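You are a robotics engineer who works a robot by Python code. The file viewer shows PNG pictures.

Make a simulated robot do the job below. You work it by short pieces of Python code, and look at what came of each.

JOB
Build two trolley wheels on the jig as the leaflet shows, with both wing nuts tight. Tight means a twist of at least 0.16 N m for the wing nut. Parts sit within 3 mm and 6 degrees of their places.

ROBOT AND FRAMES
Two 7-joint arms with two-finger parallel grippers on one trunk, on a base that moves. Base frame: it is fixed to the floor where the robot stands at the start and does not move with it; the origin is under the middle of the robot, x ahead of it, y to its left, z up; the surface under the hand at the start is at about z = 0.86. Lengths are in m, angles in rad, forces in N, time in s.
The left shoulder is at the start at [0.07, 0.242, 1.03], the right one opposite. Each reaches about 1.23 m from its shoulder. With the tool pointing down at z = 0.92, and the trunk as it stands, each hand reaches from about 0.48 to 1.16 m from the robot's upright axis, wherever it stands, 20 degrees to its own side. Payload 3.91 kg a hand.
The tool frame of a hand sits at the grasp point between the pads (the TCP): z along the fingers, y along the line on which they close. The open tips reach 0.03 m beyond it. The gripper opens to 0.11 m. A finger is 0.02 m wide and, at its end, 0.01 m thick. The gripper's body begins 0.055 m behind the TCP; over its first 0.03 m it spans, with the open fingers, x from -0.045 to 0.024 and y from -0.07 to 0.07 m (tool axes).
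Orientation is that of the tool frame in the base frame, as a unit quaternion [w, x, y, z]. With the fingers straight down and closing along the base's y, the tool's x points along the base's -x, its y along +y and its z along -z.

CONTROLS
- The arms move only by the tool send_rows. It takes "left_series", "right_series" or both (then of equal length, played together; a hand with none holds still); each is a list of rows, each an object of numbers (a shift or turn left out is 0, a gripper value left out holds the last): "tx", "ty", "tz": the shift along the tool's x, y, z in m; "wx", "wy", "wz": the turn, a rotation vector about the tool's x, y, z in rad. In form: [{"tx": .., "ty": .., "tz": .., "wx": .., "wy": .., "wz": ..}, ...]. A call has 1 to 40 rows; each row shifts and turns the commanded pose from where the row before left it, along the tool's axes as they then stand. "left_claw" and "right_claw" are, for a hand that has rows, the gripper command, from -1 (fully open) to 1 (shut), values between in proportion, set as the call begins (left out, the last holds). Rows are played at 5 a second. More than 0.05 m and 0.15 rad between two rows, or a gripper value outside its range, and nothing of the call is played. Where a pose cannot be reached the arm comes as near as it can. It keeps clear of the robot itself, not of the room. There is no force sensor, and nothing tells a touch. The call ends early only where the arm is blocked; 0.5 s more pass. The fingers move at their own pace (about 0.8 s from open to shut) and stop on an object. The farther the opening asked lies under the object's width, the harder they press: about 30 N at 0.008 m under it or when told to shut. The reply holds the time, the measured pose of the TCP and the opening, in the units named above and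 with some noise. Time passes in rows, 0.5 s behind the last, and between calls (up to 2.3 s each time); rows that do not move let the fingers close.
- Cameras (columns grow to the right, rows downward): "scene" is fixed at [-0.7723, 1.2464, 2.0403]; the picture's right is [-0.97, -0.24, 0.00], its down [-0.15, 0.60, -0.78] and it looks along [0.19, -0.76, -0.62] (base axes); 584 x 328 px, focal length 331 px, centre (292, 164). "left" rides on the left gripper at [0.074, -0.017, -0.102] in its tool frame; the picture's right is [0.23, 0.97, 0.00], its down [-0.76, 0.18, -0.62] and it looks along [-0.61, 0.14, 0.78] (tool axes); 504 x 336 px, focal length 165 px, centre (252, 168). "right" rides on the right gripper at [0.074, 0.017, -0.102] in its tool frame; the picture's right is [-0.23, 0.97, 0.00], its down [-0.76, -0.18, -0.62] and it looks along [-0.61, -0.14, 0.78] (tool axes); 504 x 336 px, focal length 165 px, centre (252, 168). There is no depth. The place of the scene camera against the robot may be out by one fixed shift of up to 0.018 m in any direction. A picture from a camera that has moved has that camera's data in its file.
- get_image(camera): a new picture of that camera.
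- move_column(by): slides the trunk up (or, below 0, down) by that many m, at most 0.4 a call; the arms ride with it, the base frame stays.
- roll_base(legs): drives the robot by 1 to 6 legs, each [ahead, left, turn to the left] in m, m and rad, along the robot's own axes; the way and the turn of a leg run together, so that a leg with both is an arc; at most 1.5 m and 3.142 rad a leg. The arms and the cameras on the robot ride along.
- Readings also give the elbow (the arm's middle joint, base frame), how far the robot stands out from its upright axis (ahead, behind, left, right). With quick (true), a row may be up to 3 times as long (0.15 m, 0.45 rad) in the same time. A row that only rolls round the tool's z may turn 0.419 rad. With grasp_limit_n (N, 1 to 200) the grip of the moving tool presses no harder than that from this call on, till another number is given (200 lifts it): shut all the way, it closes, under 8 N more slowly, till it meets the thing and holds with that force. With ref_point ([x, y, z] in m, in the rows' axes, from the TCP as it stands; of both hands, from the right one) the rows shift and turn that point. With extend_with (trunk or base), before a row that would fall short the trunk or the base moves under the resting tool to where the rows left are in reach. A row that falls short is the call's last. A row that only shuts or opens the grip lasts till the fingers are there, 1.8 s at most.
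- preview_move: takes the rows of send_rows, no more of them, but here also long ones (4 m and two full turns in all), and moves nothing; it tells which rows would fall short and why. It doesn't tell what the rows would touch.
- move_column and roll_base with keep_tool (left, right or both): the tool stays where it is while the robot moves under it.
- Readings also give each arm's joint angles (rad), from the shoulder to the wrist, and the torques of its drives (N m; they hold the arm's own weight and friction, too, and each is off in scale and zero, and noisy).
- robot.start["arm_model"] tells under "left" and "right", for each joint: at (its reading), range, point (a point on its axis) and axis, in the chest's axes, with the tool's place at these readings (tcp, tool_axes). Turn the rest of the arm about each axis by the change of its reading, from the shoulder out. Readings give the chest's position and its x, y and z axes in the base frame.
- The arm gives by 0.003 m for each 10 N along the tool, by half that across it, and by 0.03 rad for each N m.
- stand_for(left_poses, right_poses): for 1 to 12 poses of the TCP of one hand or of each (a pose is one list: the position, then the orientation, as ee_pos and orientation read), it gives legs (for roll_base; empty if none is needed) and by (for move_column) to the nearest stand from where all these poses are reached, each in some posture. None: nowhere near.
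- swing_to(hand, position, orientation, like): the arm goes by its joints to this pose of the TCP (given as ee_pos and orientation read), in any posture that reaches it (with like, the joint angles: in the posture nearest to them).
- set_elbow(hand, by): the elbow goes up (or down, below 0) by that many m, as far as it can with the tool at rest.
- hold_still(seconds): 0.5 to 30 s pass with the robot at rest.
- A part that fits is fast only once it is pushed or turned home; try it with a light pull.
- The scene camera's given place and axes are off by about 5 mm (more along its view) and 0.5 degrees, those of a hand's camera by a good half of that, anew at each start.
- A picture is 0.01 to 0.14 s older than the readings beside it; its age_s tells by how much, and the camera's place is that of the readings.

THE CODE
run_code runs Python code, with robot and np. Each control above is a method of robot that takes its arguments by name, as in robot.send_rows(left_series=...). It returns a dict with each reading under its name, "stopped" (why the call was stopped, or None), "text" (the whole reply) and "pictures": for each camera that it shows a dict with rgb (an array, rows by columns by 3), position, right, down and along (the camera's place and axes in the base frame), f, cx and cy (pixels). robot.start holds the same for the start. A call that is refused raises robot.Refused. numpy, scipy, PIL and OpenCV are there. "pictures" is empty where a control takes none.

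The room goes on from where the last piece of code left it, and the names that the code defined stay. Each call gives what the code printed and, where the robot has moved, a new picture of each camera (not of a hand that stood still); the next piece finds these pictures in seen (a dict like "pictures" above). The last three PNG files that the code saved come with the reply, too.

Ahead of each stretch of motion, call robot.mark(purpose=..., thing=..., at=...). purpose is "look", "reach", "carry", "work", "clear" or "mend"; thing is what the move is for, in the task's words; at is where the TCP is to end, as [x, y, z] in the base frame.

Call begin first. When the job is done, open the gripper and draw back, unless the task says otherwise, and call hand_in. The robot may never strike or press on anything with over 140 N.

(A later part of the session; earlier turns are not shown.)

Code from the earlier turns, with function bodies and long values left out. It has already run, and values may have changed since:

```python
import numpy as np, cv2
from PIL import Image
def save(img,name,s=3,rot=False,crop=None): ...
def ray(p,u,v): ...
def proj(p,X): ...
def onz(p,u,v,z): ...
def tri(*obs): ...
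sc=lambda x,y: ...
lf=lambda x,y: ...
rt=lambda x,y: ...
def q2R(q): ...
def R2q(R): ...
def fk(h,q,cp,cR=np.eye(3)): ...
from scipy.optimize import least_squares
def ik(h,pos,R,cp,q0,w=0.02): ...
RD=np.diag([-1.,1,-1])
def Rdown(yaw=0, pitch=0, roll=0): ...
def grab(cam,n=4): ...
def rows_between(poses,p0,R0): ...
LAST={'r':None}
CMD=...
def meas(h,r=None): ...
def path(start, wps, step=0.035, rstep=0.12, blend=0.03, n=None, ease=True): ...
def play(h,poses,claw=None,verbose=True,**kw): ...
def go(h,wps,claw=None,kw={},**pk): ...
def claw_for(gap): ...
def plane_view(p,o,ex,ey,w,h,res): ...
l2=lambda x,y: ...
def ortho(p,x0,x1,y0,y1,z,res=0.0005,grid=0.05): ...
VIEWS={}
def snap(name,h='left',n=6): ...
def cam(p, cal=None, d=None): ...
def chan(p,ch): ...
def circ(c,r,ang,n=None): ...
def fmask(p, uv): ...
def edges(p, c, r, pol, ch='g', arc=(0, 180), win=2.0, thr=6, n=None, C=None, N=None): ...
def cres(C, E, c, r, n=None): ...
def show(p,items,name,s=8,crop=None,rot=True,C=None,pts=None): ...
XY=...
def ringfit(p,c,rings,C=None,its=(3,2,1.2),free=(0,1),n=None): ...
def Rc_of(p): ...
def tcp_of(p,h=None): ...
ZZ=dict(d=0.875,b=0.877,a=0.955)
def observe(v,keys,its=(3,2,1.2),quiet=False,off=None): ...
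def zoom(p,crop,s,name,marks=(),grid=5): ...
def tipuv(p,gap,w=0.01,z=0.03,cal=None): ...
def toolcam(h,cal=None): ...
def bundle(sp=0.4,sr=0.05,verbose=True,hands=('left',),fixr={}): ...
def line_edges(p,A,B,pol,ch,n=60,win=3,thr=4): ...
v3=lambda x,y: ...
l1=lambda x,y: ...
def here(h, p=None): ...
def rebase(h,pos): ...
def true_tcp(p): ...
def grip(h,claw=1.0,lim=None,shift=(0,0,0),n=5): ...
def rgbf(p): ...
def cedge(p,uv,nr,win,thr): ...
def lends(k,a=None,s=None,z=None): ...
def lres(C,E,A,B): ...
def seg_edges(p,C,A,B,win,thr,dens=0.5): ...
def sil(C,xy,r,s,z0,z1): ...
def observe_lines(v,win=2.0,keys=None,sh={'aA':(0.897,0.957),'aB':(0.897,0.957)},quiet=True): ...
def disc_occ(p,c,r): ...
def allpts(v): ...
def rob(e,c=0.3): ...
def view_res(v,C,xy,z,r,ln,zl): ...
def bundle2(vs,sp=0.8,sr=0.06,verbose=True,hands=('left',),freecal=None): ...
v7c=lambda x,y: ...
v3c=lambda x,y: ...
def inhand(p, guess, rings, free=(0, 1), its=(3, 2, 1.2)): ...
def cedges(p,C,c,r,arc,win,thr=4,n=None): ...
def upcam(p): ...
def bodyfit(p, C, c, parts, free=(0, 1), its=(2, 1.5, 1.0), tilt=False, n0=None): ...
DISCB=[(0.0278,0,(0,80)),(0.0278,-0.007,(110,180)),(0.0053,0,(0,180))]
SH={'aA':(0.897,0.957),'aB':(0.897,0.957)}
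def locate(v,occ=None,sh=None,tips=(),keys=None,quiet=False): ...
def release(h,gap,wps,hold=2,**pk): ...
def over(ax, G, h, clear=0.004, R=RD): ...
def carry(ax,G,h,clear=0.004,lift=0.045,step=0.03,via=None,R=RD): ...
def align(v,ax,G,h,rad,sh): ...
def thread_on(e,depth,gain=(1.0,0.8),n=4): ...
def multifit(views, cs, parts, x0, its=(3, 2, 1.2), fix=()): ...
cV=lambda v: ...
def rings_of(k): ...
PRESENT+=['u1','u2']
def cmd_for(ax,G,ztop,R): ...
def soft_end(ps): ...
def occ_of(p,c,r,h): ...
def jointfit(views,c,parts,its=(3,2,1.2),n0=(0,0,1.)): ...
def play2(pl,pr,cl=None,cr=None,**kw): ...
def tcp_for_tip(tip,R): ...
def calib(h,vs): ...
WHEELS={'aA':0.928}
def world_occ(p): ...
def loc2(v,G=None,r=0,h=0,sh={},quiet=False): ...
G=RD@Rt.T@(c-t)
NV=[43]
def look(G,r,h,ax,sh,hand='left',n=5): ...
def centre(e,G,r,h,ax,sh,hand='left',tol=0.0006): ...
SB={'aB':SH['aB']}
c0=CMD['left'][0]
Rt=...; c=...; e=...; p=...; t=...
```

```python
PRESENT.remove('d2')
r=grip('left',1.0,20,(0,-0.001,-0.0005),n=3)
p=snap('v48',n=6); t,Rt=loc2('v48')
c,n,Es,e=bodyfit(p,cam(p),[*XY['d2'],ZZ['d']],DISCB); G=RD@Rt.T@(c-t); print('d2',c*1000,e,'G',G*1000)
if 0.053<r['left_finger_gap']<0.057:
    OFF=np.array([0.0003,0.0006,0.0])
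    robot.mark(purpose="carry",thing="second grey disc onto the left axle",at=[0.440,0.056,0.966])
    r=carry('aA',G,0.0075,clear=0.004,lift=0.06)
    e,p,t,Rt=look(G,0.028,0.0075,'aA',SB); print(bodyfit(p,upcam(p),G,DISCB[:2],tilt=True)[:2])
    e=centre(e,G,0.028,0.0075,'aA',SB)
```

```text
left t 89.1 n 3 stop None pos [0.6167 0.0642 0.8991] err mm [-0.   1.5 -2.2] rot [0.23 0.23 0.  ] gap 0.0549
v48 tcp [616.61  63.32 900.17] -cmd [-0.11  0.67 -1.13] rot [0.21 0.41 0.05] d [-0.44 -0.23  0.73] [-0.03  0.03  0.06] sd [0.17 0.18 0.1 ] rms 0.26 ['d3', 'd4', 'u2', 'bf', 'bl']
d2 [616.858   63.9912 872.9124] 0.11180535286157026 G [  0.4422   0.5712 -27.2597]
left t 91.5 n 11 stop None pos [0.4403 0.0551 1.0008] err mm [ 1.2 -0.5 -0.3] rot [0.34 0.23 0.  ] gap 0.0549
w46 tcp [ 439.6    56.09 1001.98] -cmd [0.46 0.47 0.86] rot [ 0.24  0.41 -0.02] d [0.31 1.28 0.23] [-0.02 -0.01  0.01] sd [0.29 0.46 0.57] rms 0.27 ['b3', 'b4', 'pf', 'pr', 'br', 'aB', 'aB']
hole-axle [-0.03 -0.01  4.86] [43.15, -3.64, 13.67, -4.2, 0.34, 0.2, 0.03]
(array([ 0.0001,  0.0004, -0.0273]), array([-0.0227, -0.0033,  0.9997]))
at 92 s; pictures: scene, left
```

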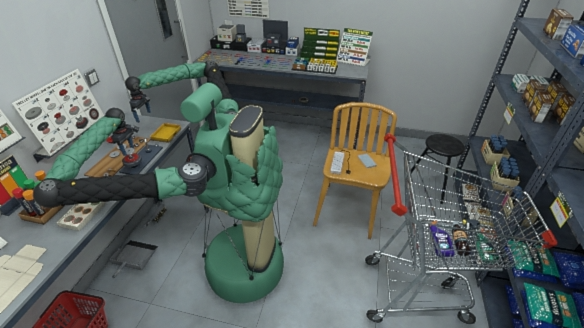

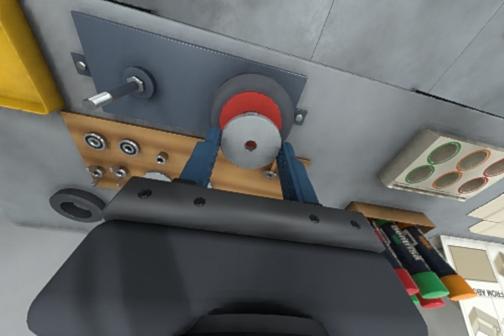

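```python
r=thread_on(e,0.008,gain=(1,0.5)); e,p,t,Rt=look(G,0.028,0.0075,'aA',SB); c,n,Es,e_=bodyfit(p,upcam(p),G,DISCB[:2],tilt=True); print(c*1000,n)
if e[2]<-0.0065 and np.linalg.norm(c-G)<0.001:
    c0=CMD['left'][0]; dz=(0.9302-ZZ['a'])-e[2]-0.0008
    r=play('left',[(c0+[0,0.0002,dz*f],RD) for f in(0.25,0.6,0.87,1)])
    e,p,t,Rt=look(G,0.028,0.0075,'aA',SB)
show(p,[],'a.png',8,(190,85,310,185))
```

```text
left t 92.8 n 4 stop None pos [0.4397 0.0545 0.9868] err mm [ 0.5 -1.1 -1.5] rot [0.34 0.23 0.  ] gap 0.0549
w47 tcp [440.06  55.44 988.51] -cmd [ 0.89 -0.18  0.25] rot [0.31 0.36 0.01] d [-0.89  0.88 -0.01] [ 0.    0.02 -0.03] sd [0.28 0.44 0.54] rms 0.26 ['b3', 'b4', 'pf', 'pr', 'br', 'aB', 'aB']
hole-axle [ 0.45 -0.63 -8.61] [43.79, -3.76, 14.14, -3.23, 0.37, -0.09, 0.07]
[  0.1643   0.411  -27.2597] [-0.0201  0.0059  0.9998]
left t 94.0 n 4 stop None pos [0.4408 0.0553 0.9635] err mm [ 1.6 -0.5 -0.4] rot [0.46 0.34 0.  ] gap 0.0549
w48 tcp [440.23  55.69 966.25] -cmd [ 1.06 -0.13  2.34] rot [ 0.41  0.37 -0.05] d [0.96 0.73 0.59] [-0.01 -0.08  0.04] sd [0.26 0.27 0.2 ] rms 0.29 ['b3', 'b4', 'pf', 'pl', 'pr', 'br', 'aB', 'aB']
hole-axle [  0.62  -0.33 -30.87] [42.89, -5.62, 13.66, -3.14, 0.26, -0.64, 0.07]
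at 94 s; pictures: scene, left, a.png
```

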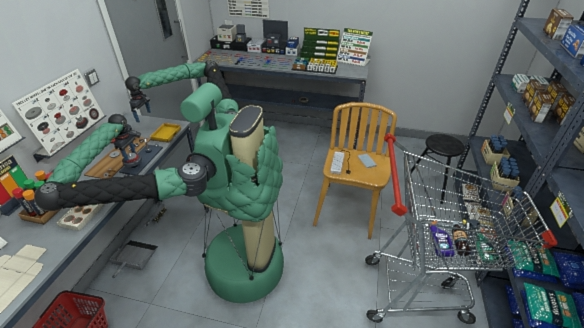

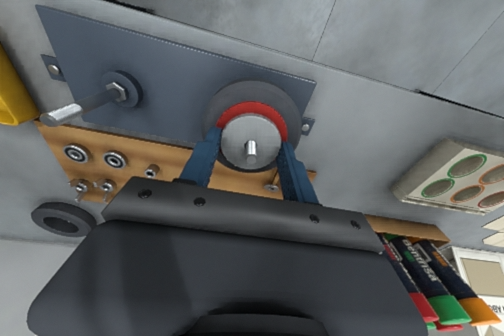

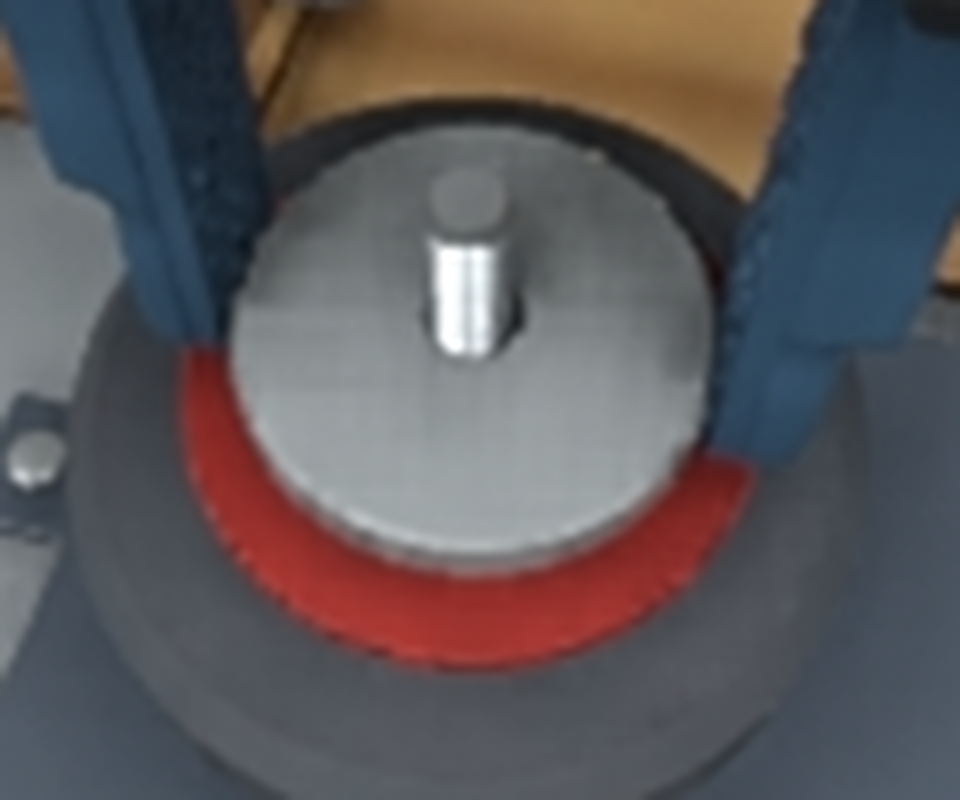

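```python
def washfit(views,c,n0,ro=0.0115,ri=0.0053,th=0.002,its=(4,3,2,1.2,1.0)):
    c=np.array(c,float); n=np.array(n0,float); n/=np.linalg.norm(n)
    for w in its:
        ob=[]
        for v in views:
            p=VIEWS[v]; C=cam(p)
            # far / near side judged about the washer's own normal
            for kind,r_,dz,far in(('o',ro,0,True),('o',ro,-th,False),('i',ri,0,False),('i',ri,-th,True)):
                E=cedges(p,C,c+n*dz,r_,(0,180),w,n=n)
                if not len(E): continue
                d=C['along']+np.outer((E[:,0]-C['cx'])/C['f'],C['right'])+np.outer((E[:,1]-C['cy'])/C['f'],C['down'])
                X=C['position']+d*(((c-C['position'])@n)/(d@n))[:,None]; u=(c-C['position']); u-=n*(u@n); u/=np.linalg.norm(u)
                s_=(X-c)@u/r_; m=(s_>0.05) if far else (s_<-0.05)
                if m.sum()>3: ob.append((C,kind,dz!=0,E[m],v))
        def un(x): nn=np.array([x[3]/20,x[4]/20,1]); return x[:3]/1000,nn/np.linalg.norm(nn),x[5]/1000,x[6]/1000
        def f(x):
            cc,nn,a,b=un(x); return np.concatenate([cres(C,E,cc-nn*th*lo,a if k=='o' else b,nn) for C,k,lo,E,v in ob])
        s=least_squares(f,np.r_[c*1000,n[:2]/n[2]*20,ro*1000,ri*1000],loss='cauchy',f_scale=0.3); c,n,ro,ri=un(s.x)
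    print('top centre',c*1000,'normal',n,'tilt',np.degrees(np.arccos(n[2])).round(1),'az',np.degrees(np.arctan2(n[1],n[0])).round(0),'ro ri',ro,ri,'med',np.median(abs(s.fun))); return c,n,ro,ri
v4c=lambda x,y:(cam(VIEWS['v4']),400-x/5,210-y/5); v47=cam(VIEWS['v47'])
w1=tri(v4c(545,818),(v47,410,79))[0]; w2=tri(v4c(830,798),(v47,341.5,83))[0]; print(w1,w2)
WV=['v4','v5','v6','v47','v48','v40','v26']
W1=washfit(WV,w1,[0,0.5,1]); W2=washfit(WV,w2,[0.2,-0.3,1])
ims=[]
for v in('v5','v47','v40'):
    p=VIEWS[v]; C=cam(p); u=proj(C,(W1[0]+W2[0])/2).astype(int); x0,y0=max(u[0]-70,0),max(u[1]-60,0)
    show(p,[(W[0],r_,W[1]) for W in(W1,W2) for r_ in W[2:]],v+'.png',10,(x0,y0,x0+140,y0+90))
```

```text
[0.538  0.1663 0.8711] [0.5519 0.1182 0.8725]
top centre [538.5387 166.5464 873.3597] normal [0.0101 0.5322 0.8466] tilt 32.2 az 89.0 ro ri 0.012668147115843919 0.005593422938360642 med 0.2818195472645182
top centre [553.0932 117.9959 874.0455] normal [ 0.4631 -0.1532  0.873 ] tilt 29.2 az -18.0 ro ri 0.012608997246841653 0.005793772920346784 med 0.2005678328504597
at 94 s; pictures: v5.png, v47.png, v40.png
```

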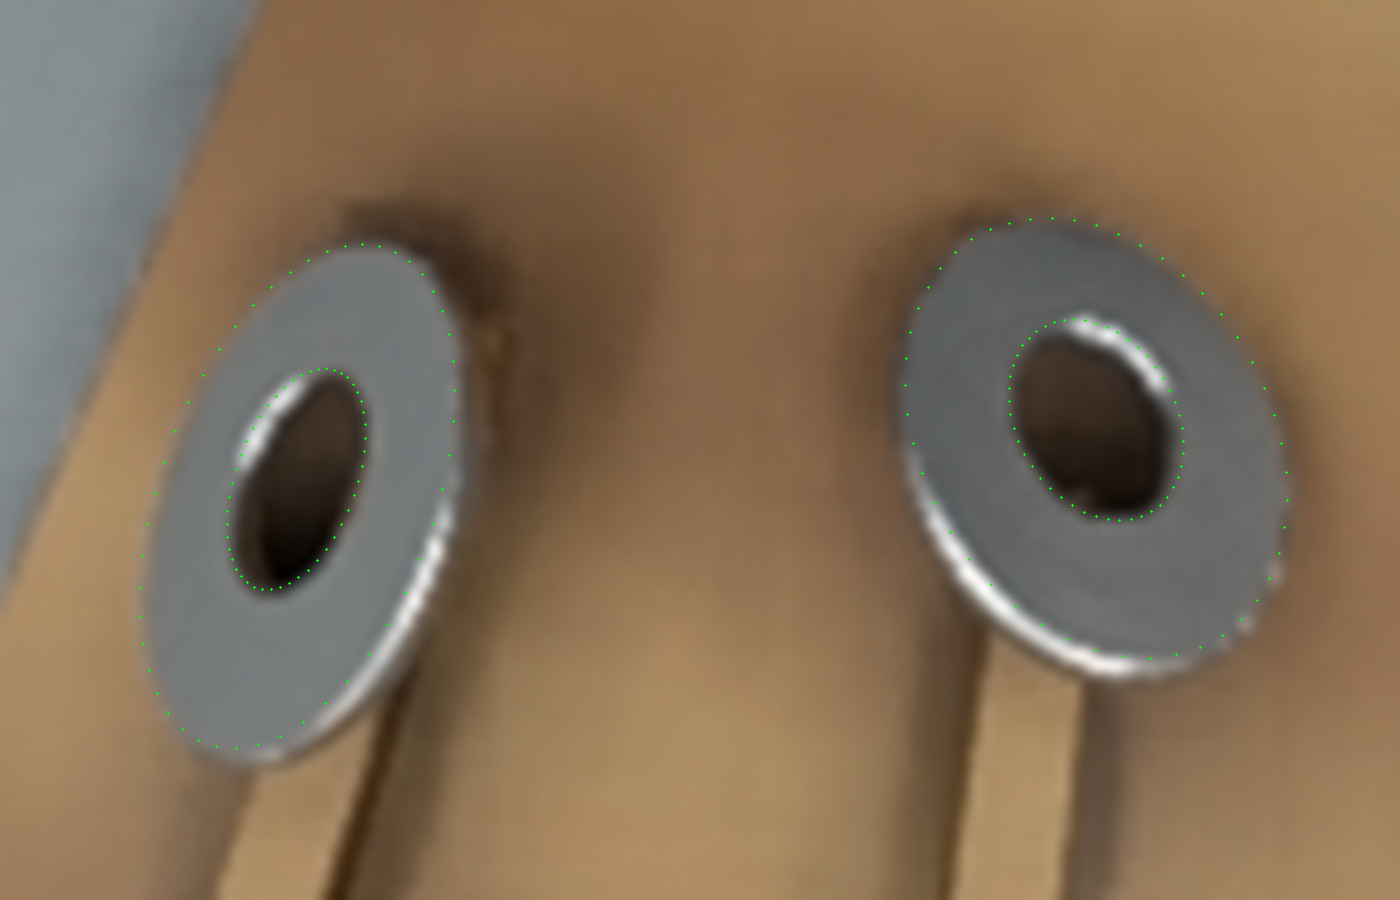

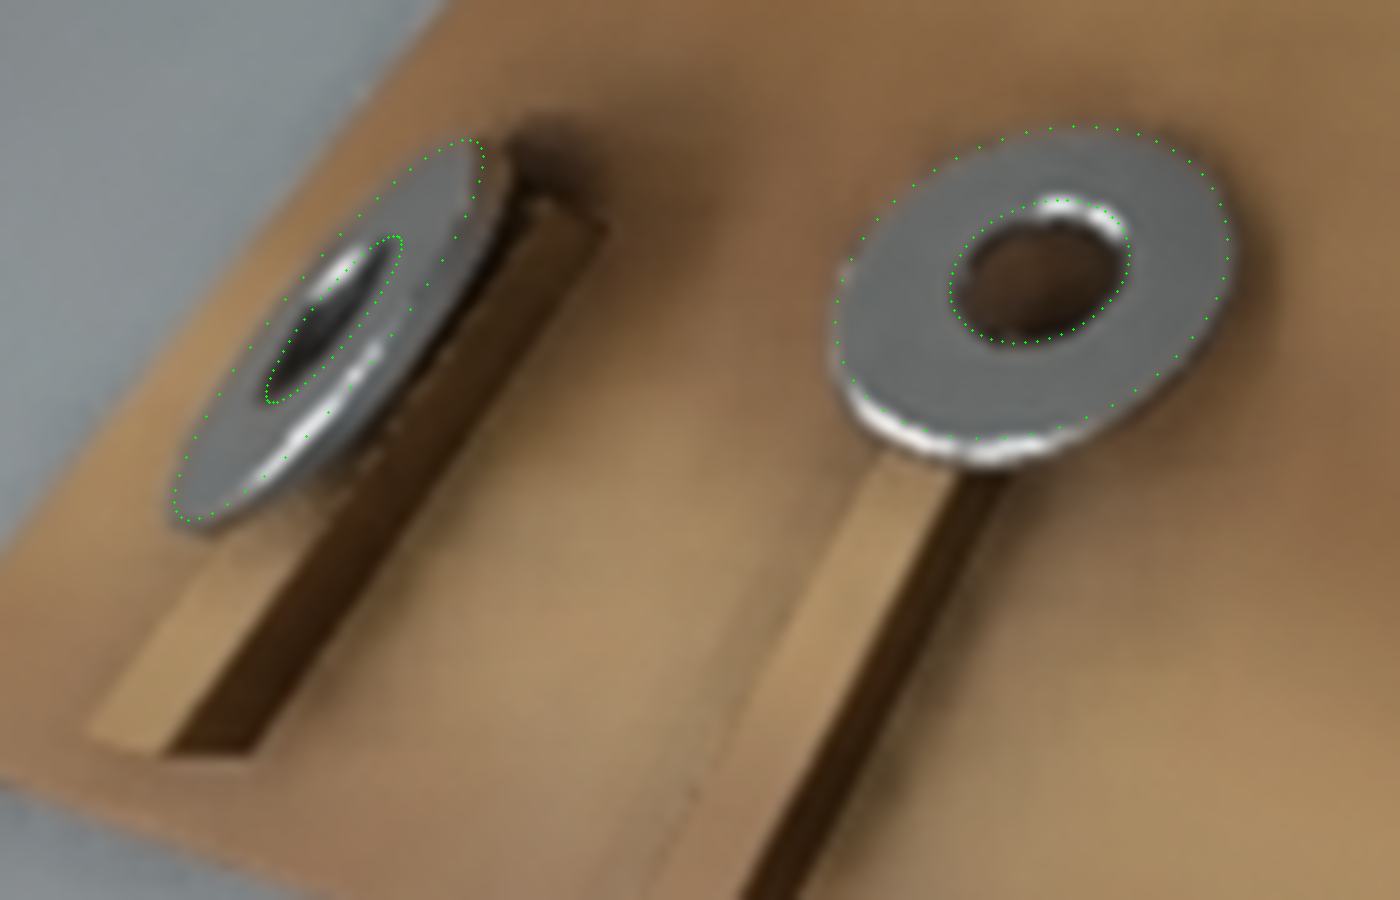

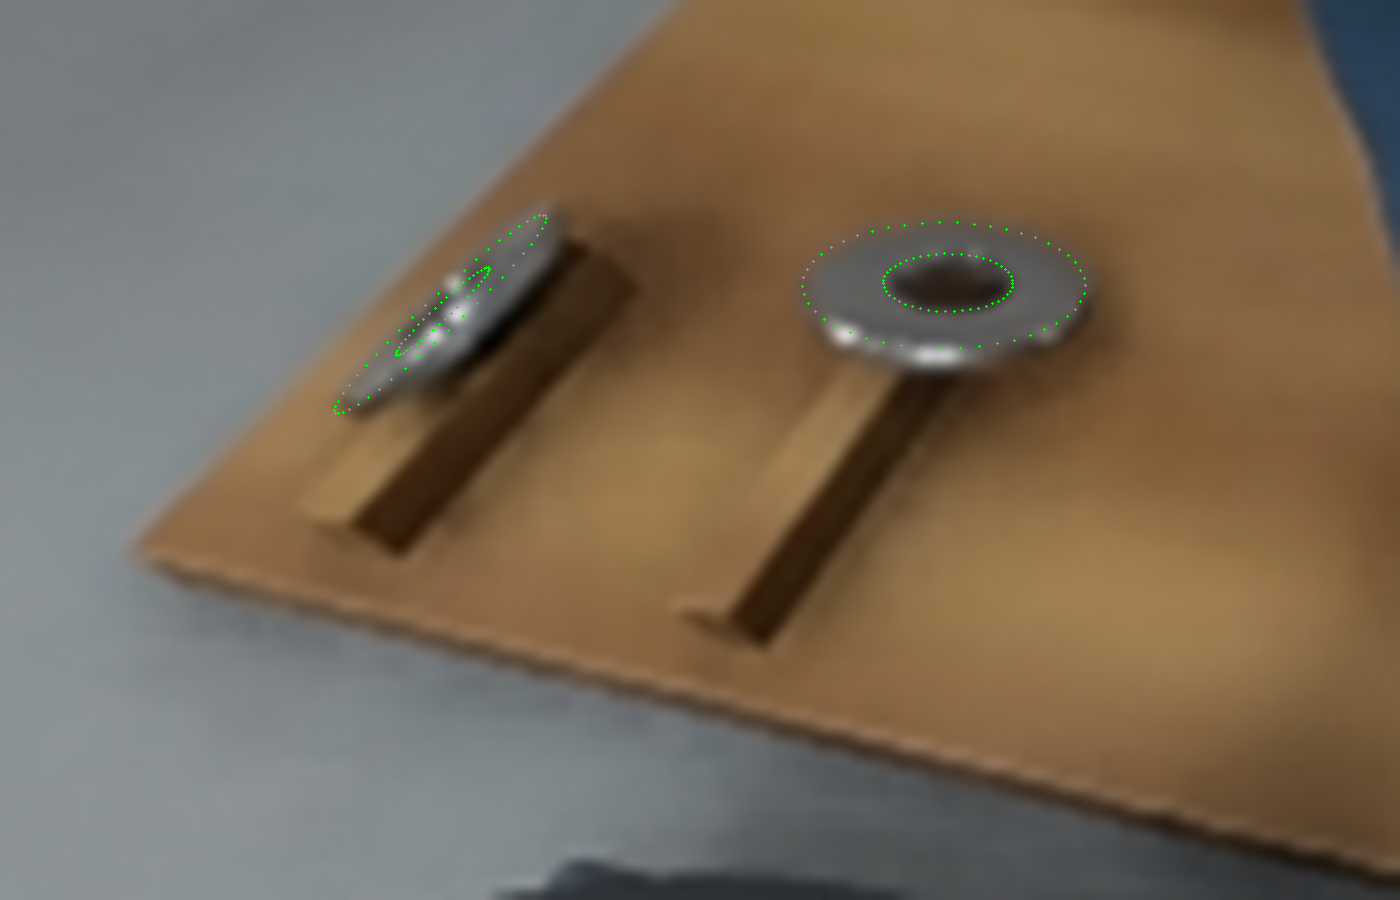

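```python
c0=CMD['left'][0]
cw,nw=W2[0],W2[1]; RW=Rdown(np.degrees(np.arctan2(nw[1],nw[0])),-np.degrees(np.arccos(nw[2]))); print(RW[:,2],nw)
mid=cw-0.00125*nw; tgw=tcp_for_tip(mid-0.0028*nw+0.003*RW[:,0],RW); print(tgw)
robot.mark(purpose="clear",thing="second grey disc",at=[0.492,0.072,0.99])
r=release('left',0.068,[(c0+[0,0,0.02],RD),([0.492,0.072,0.99],Rdown(-3,-4))],step=0.03,blend=0.015,hold=1)
p=snap('v49',n=6); t,Rt=loc2('v49',sh=SB)
c,n,Es,e=bodyfit(p,cam(p),[*XY['aA'],0.938],[(0.0279,-0.0005,(0,180))],free=(0,1,2),its=(3,2,1.2)); print('disc top',c*1000,e)
robot.mark(purpose="reach",thing="washer",at=tgw.round(4).tolist())
hov=tgw+0.014*nw
ps=soft_end(path(CMD['left'],[(tgw+0.045*nw,RW),(hov,RW)],step=0.028,rstep=0.13,blend=0.02))
print(robot.preview_move(left_series=rows_between(ps,*CMD['left']))['text'])
r=play('left',ps,claw_for(0.036))
p=snap('v50',n=6); t,Rt=loc2('v50')
W=washfit(['v50'],cw,nw,its=(3,2,1.2)); print('G',RD@Rt.T@(cw-t)*1000)
show(p,[(cw,0.0126,nw),(cw,0.0057,nw)],'a.png',10,(190,85,310,185))
```

```text
[-0.4631  0.1532 -0.873 ] [ 0.4631 -0.1532  0.873 ]
[0.5642 0.1143 0.9012]
left t 95.7 n 5 stop None pos [0.495  0.0741 0.9902] err mm [3.  2.1 0.2] rot [0.02 0.36 0.13] gap 0.0682
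v49 tcp [494.78  74.29 991.6 ] -cmd [2.78 2.29 1.6 ] rot [ 0.05  0.38 -0.03] d [-1.33  0.54  0.63] [ 0.03 -0.31 -0.01] sd [0.28 0.3  0.25] rms 0.36 ['d4', 'b3', 'b4', 'pf', 'pl', 'pr', 'br', 'aB', 'aB']
disc top [439.8099  56.7552 937.072 ] 0.09722938603356465
every row is in reach
left t 97.9 n 8 stop None pos [0.5695 0.1135 0.9118] err mm [-1.2  1.3 -1.6] rot [0.09 0.25 0.21] gap 0.0409
v50 tcp [572.44 113.02 913.27] -cmd [ 1.71  0.85 -0.17] rot [ 0.01  0.51 -0.06] d [ 2.19  1.04 -0.13] [ 0.01 -0.03  0.07] sd [0.36 0.27 0.19] rms 0.44 ['d4', 'pl', 'bf', 'bl']
top centre [553.3169 121.2472 839.9354] normal [ 0.4493 -0.147   0.8812] tilt 28.2 az -18.0 ro ri 0.01538050371921844 0.00641357050805892 med 0.12253089980961146
G [  2.1059  -1.2615 -43.9483]
at 98 s; pictures: scene, left, a.png
```

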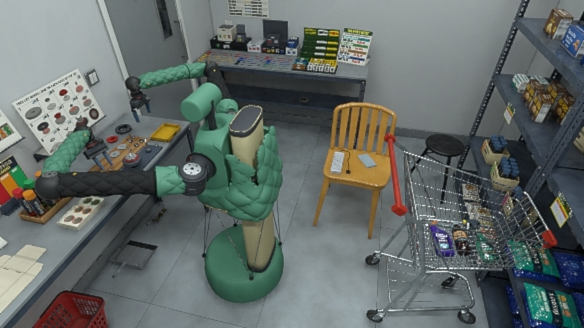

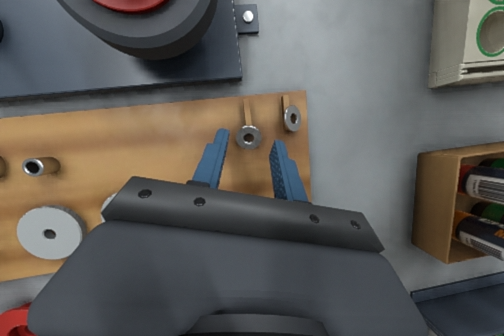

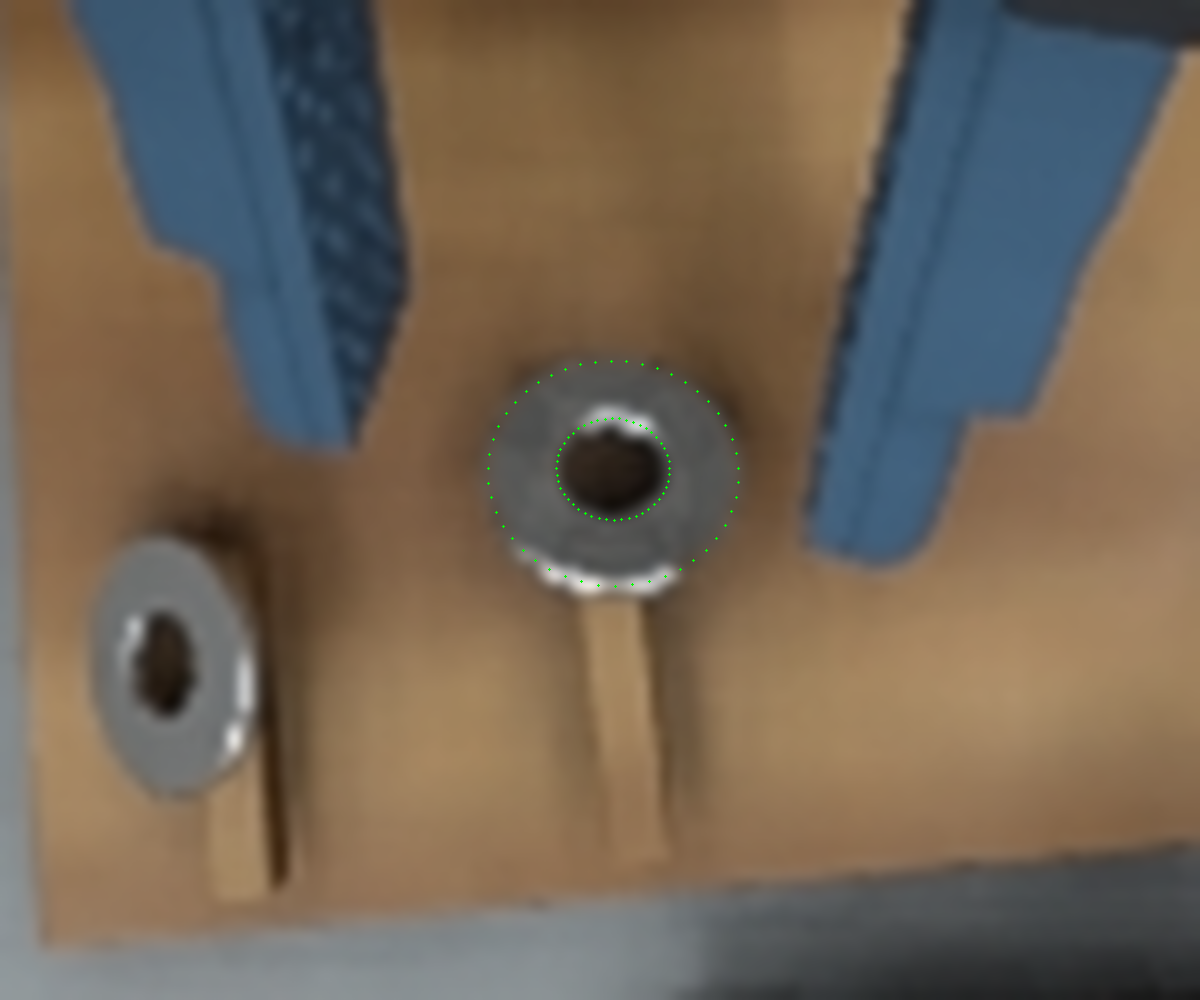

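```python
g=RD@Rt.T@(cw-t); want=np.array([0.003,0.00045,-0.0295])
d=RW@RD@(g-want); c0=CMD['left'][0]; lat=RW@RD@((g-want)*[0.8,0.8,0]); ax_=RW@RD@((g-want)*[0,0,1])
r=play('left',[(c0+lat+ax_*f,RW) for f in(0.3,0.7,0.93,1)])
p=snap('v51',n=6); t,Rt=loc2('v51'); print('G',RD@Rt.T@(cw-t)*1000,r['left_joint torques'])
show(p,[(cw,0.0126,nw),(cw,0.0057,nw)],'a.png',10,(190,95,310,185))
```

```text
left t 99.1 n 4 stop None pos [0.564  0.1119 0.9002] err mm [ 1.  -1.4 -1. ] rot [0.18 0.12 0.18] gap 0.0363
v51 tcp [565.32 112.84 901.47] -cmd [ 2.3  -0.43  0.3 ] rot [0.14 0.49 0.03] d [ 0.96 -1.34  0.15] [-0.03 -0.01 -0.04] sd [0.33 0.28 0.19] rms 0.43 ['d4', 'pl', 'bl']
G [  2.1064   1.0765 -30.3766] [50.48, -3.75, 15.47, -2.32, 0.64, 0.51, 0.03]
at 99 s; pictures: scene, left, a.png
```

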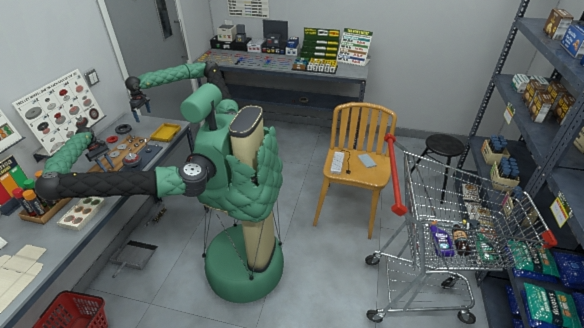

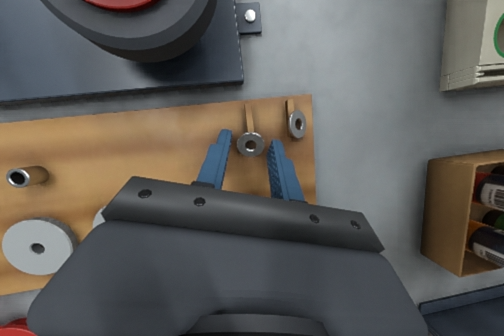

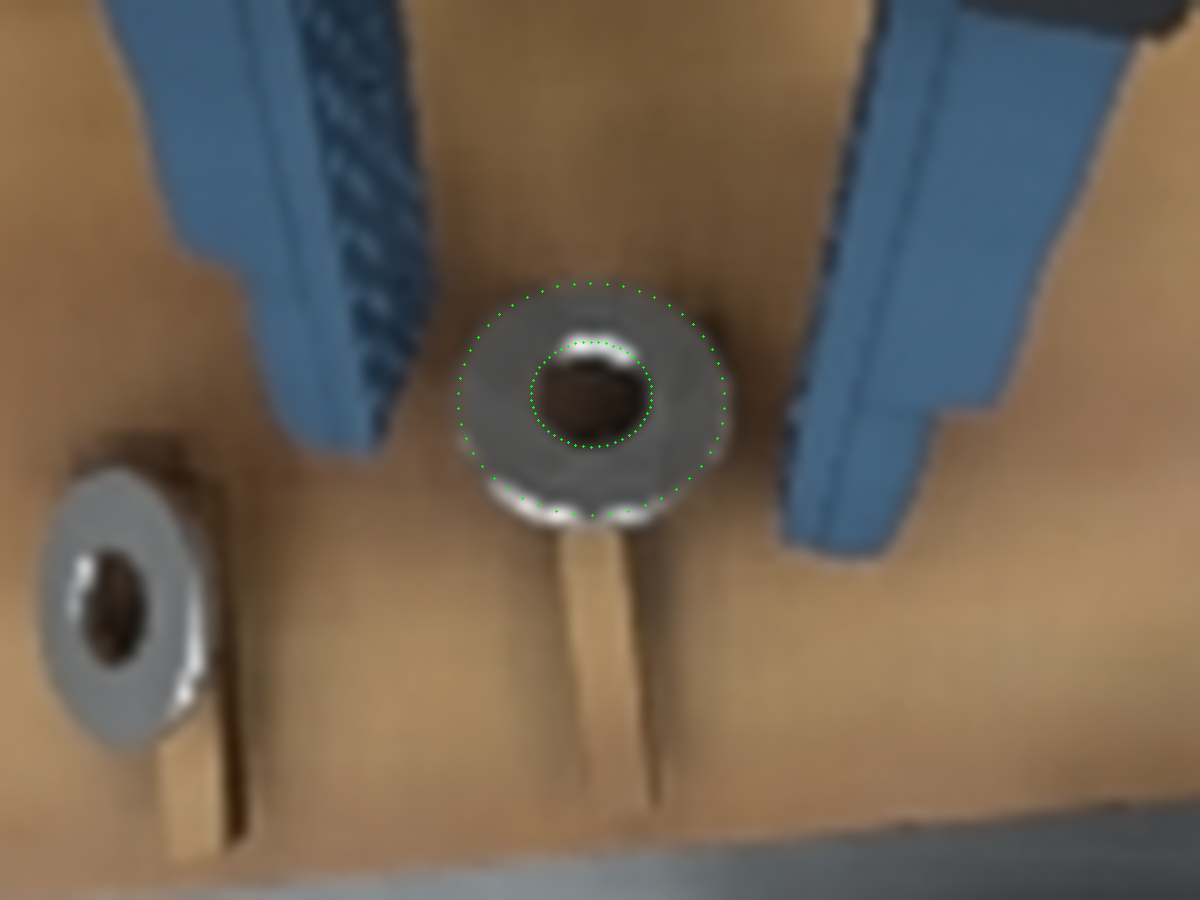

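```python
r=grip('left',1.0,15,RW@RD@np.array([-0.0005,0.0004,-0.0011]),n=3)
p=snap('v52',n=8); t,Rt=loc2('v52'); print('G if unmoved',RD@Rt.T@(cw-t)*1000,r['left_joint torques'])
show(p,[(cw,0.013,nw),(cw,0.0057,nw)],'a.png',14,(210,110,295,180))
```

```text
left t 100.3 n 3 stop None pos [0.564  0.1139 0.8999] err mm [ 1.8 -0.1 -0.6] rot [-0.08 -0.09  0.25] gap 0.0235
v52 tcp [564.76 114.54 899.74] -cmd [ 2.54  0.58 -0.72] rot [-0.02  0.11 -0.16] d [ 1.02  1.67 -0.58] [ 0.03  0.01 -0.06] sd [0.33 0.28 0.19] rms 0.44 ['d4', 'pl', 'bl']
G if unmoved [  1.9684  -0.3918 -28.3616] [49.63, -4.99, 14.86, -2.98, 0.77, 0.65, 0.08]
at 100 s; pictures: scene, left, a.png
```

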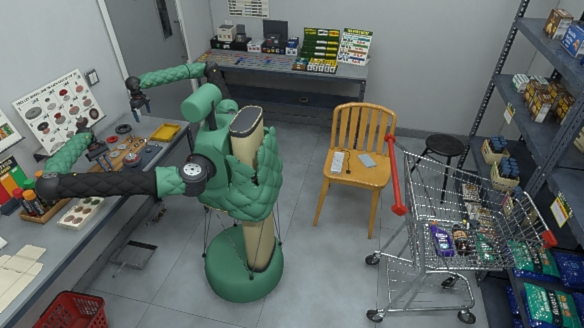

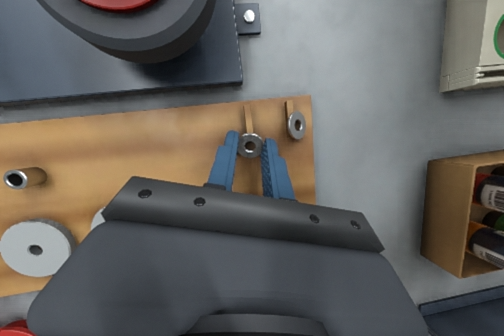

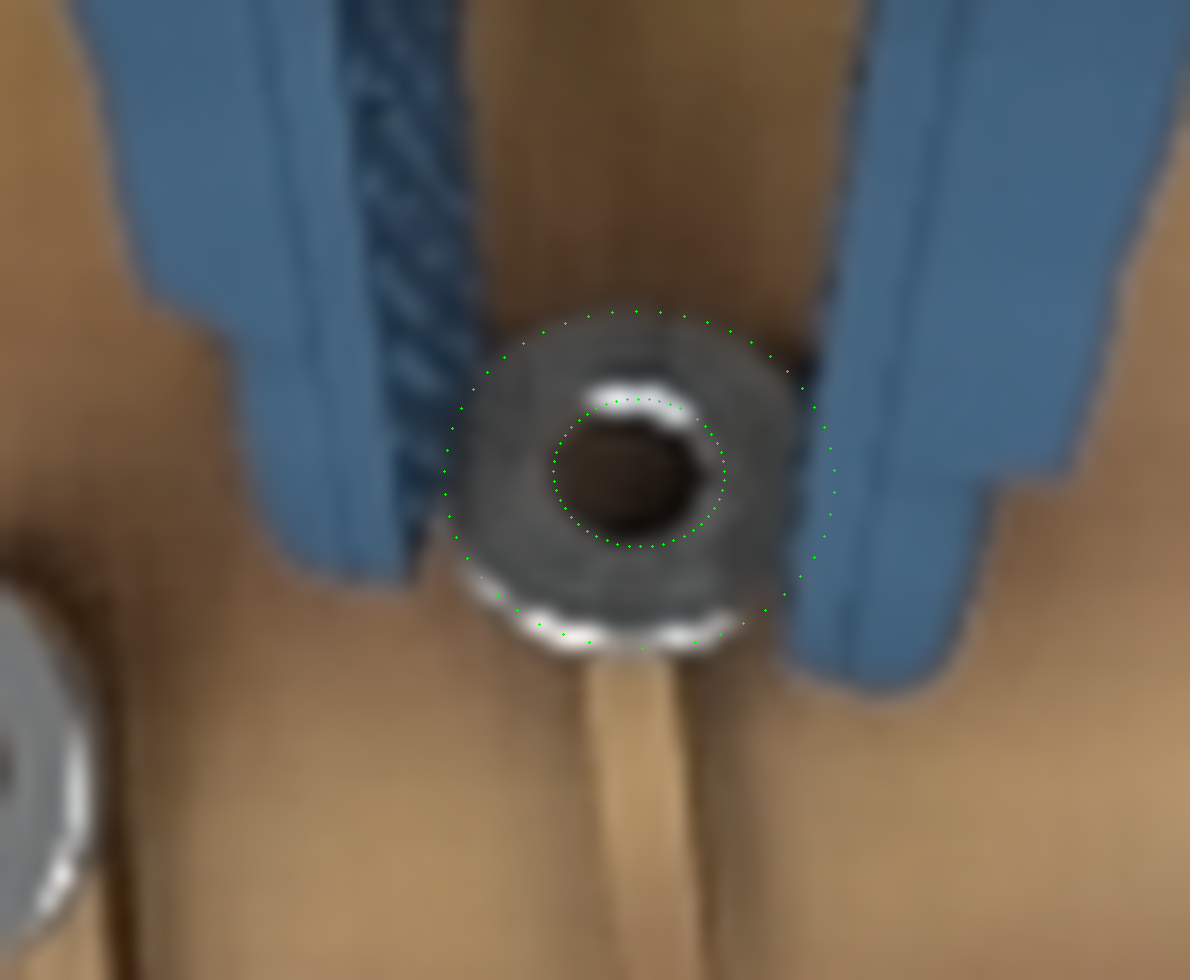

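```python
G=np.array([0.002,0.00045,-0.0284]); OFF=np.array([0.0012,0.0004,0.0003])
robot.mark(purpose="carry",thing="washer onto the left axle",at=[0.438,0.056,0.972])
r=carry('aA',G,0.0025,clear=0.004,lift=0.055,step=0.028)
e,p,t,Rt=look(G,0.013,0.0025,'aA',SB,n=8)
WP=[(0.0128,0,(0,60)),(0.0056,0,(100,180)),(0.0128,-0.002,(125,180)),(0.0054,-0.002,(0,70))]
for fr,tl in(((0,1),False),((0,1),True)): print(bodyfit(p,upcam(p),G,WP,fr,tilt=tl)[:2],bodyfit(VIEWS['v52'],upcam(p),G,WP,fr,tilt=tl)[:2])
c=t+Rt@RD@G
show(p,[(c,0.013),(c,0.0057),((*XY['aA'],ZZ['a']),0.0047)],'a.png',14,(210,110,295,180))
```

```text
left t 102.8 n 10 stop None pos [0.4364 0.0552 0.9971] err mm [-0.3 -0.7  0.1] rot [0.11 0.23 0.  ] gap 0.0235
w49 tcp [436.87  56.49 998.42] -cmd [0.2  0.56 1.45] rot [ 0.16  0.55 -0.1 ] d [ 0.22  2.03 -0.03] [ 0.03 -0.01  0.09] sd [0.26 0.4  0.25] rms 0.29 ['b3', 'b4', 'pf', 'pr', 'bl', 'br', 'aB', 'aB']
hole-axle [-1.27  0.23  5.14] [41.26, -6.45, 13.24, -5.57, 0.29, 0.31, 0.08]
(array([ 0.0022,  0.0003, -0.0284]), array([0., 0., 1.])) (array([ 0.0021,  0.0004, -0.0284]), array([0., 0., 1.]))
(array([ 0.0022,  0.0004, -0.0284]), array([-0.0236, -0.0175,  0.9996])) (array([ 0.0021,  0.0004, -0.0284]), array([0.0019, 0.0041, 1.    ]))
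at 103 s; pictures: scene, left, a.png
```

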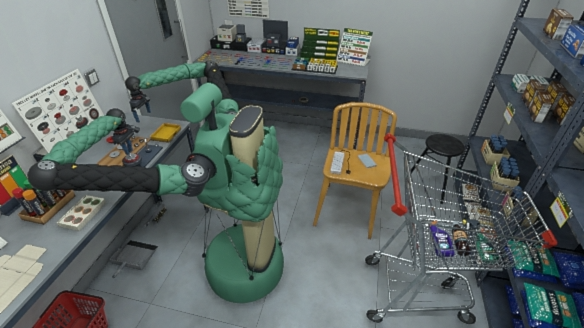

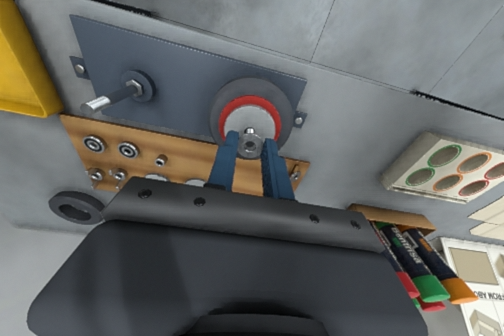

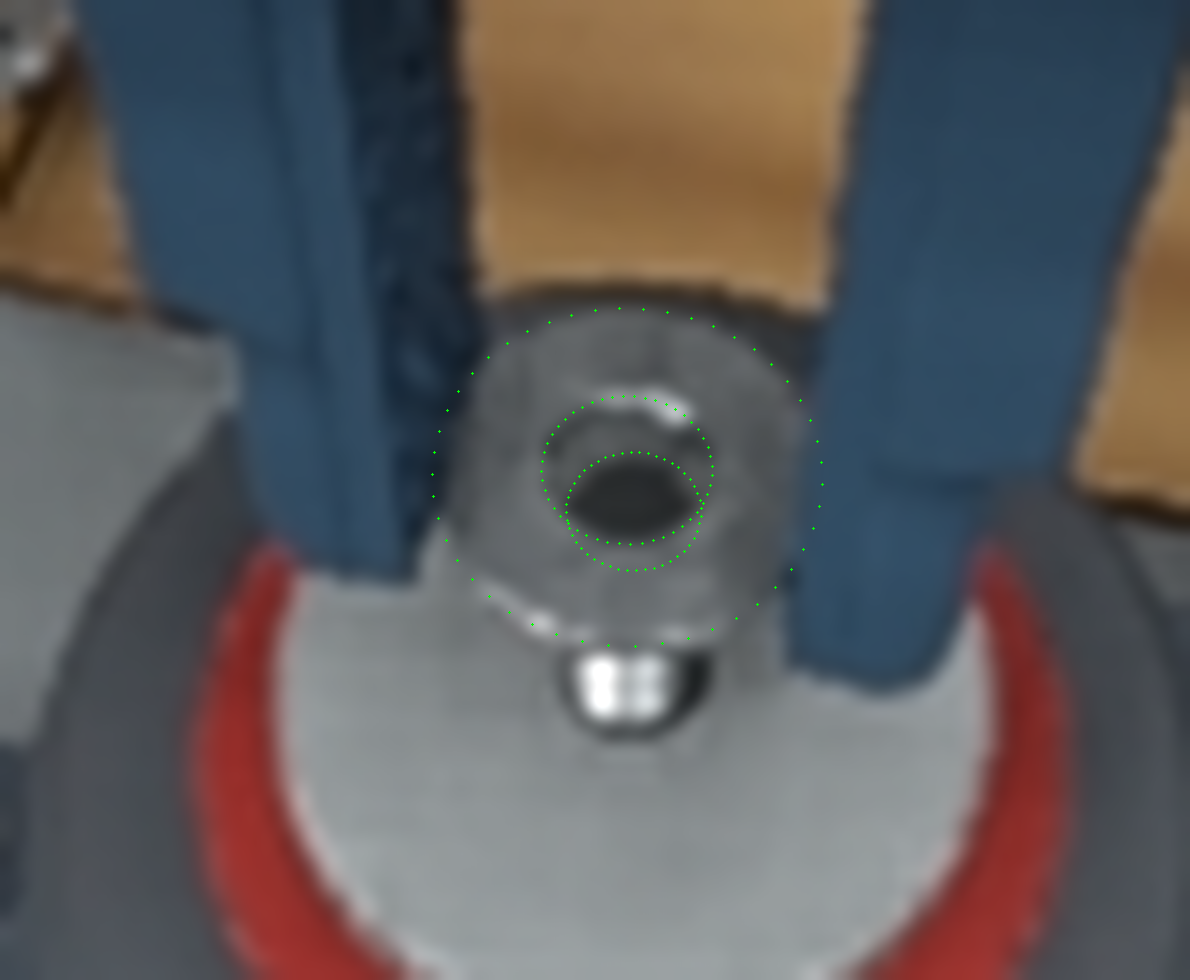

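```python
G=np.array([0.00215,0.0004,-0.0284]); e=e+[0.00015,-0.00005,0]
e=centre(e,G,0.013,0.0025,'aA',SB)
r=thread_on(e,0.006,gain=(1,0.5)); e,p,t,Rt=look(G,0.013,0.0025,'aA',SB)
show(p,[(t+Rt@RD@G,0.013)],'a.png',12,(210,110,295,180))
```

```text
left t 103.5 n 2 stop None pos [0.4383 0.057  0.9956] err mm [ 0.7  1.2 -0.4] rot [0.11 0.23 0.  ] gap 0.0235
w50 tcp [437.69  57.62 997.3 ] -cmd [0.11 1.83 1.34] rot [ 0.13  0.55 -0.1 ] d [ 0.44  1.92 -0.43] [ 0.03 -0.06 -0.03] sd [0.27 0.39 0.27] rms 0.27 ['b3', 'b4', 'pf', 'pr', 'bl', 'br', 'aB', 'aB']
hole-axle [-0.31  1.29  4.02] [41.32, -6.74, 13.09, -5.49, 0.35, 0.32, 0.08]
left t 104.0 n 2 stop None pos [0.4381 0.0554 0.9952] err mm [0.3 0.6 0.2] rot [0.11 0.46 0.11] gap 0.0235
w51 tcp [437.81  56.3  996.48] -cmd [-0.02  1.54  1.51] rot [ 0.17  0.58 -0.14] d [ 0.29 -0.12  0.96] [-0.01 -0.02  0.04] sd [0.26 0.35 0.26] rms 0.28 ['b3', 'b4', 'pf', 'pr', 'bl', 'br', 'aB', 'aB']
hole-axle [-0.21 -0.01  3.19] [41.49, -5.67, 13.32, -5.53, 0.29, 0.2, 0.0]
left t 105.2 n 4 stop None pos [0.4388 0.055  0.9852] err mm [ 0.8  0.2 -0.6] rot [0.34 0.57 0.11] gap 0.0235
w52 tcp [438.63  55.97 986.48] -cmd [0.6  1.21 0.71] rot [ 0.37  0.68 -0.1 ] d [-0.8  -0.36 -0.07] [-0.02 -0.11 -0.04] sd [0.27 0.29 0.21] rms 0.28 ['b3', 'b4', 'pf', 'pl', 'pr', 'bl', 'br', 'aB', 'aB']
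hole-axle [ 0.57 -0.24 -6.8 ] [41.37, -6.44, 13.32, -6.79, -0.3, -0.2, 0.07]
at 105 s; pictures: scene, left, a.png
```

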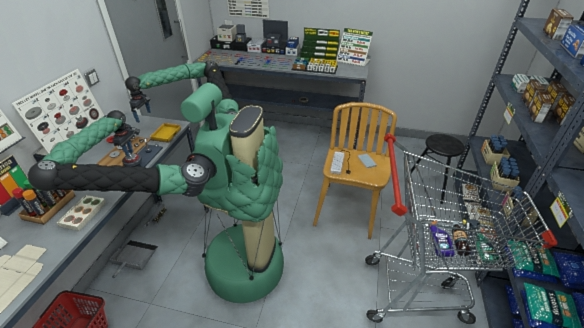

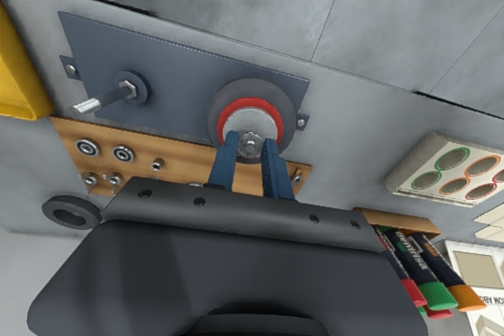

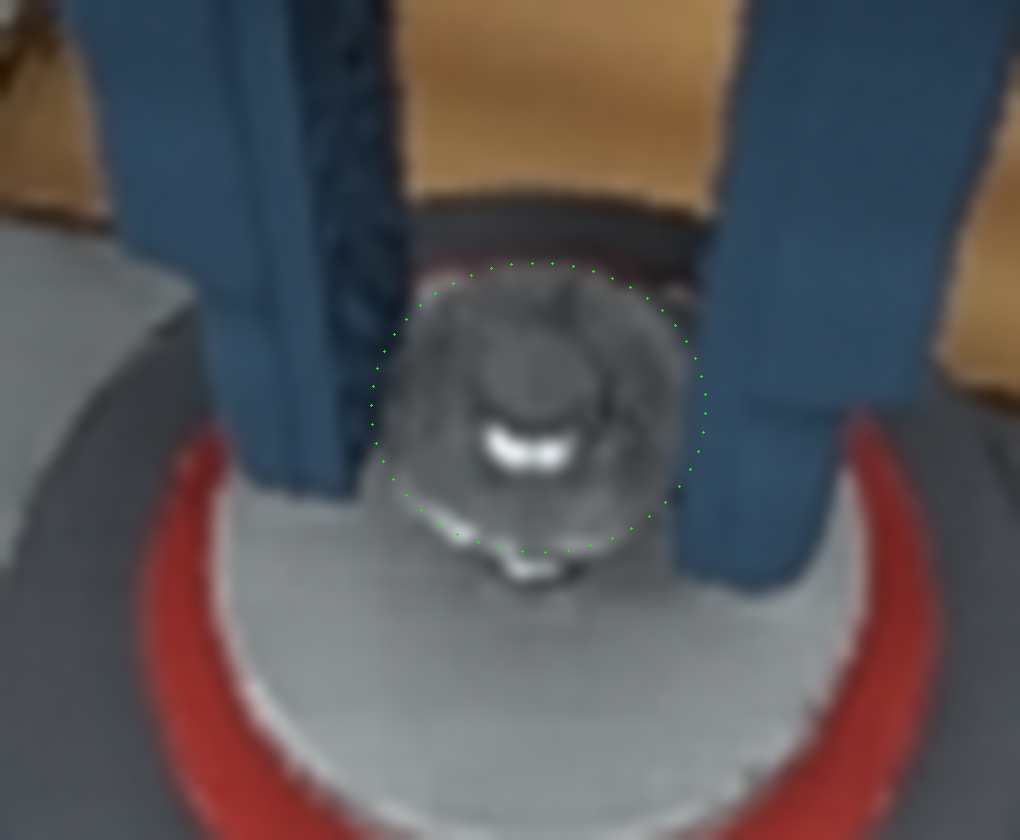

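```python
c0=CMD['left'][0]
r=play('left',[(c0+[-0.0006,0.0004,dz],RD) for dz in(-0.005,-0.0115,-0.015)])
e,p,t,Rt=look(G,0.013,0.0025,'aA',SB)
def around(v,X,half,s):
    p=VIEWS[v]; u=proj(cam(p),X).astype(int); x0=int(np.clip(u[0]-half[0],0,504-2*half[0])); y0=int(np.clip(u[1]-half[1],0,336-2*half[1]))
    im=zoom(p,(x0,y0,x0+2*half[0],y0+2*half[1]),s,None)[::-1,::-1].copy(); cv2.putText(im,'%s %d,%d'%(v,x0,y0),(5,20),0,0.6,(0,255,0),1); return im
Xn=np.array([0.615,-0.165,0.88])
Image.fromarray(np.vstack([np.hstack([around(v,Xn,(50,35),8) for v in vv]) for vv in(('v10','v28'),('r3','r2'),('v24','v41'))])).save('a.png')
```

```text
left t 106.0 n 3 stop None pos [0.4386 0.0552 0.9706] err mm [ 1.2  0.  -0.2] rot [0.34 0.23 0.11] gap 0.0235
w53 tcp [437.99  55.78 972.83] -cmd [0.56 0.61 2.06] rot [ 0.35  0.45 -0.1 ] d [-0.63  1.37  0.11] [0.05 0.02 0.04] sd [0.24 0.38 0.23] rms 0.31 ['b3', 'b4', 'pf', 'pr', 'bl', 'br', 'aB', 'aB']
hole-axle [  0.04  -0.44 -20.44] [40.7, -8.56, 13.29, -5.16, 0.26, -0.64, 0.09]
at 106 s; pictures: scene, left, a.png
```

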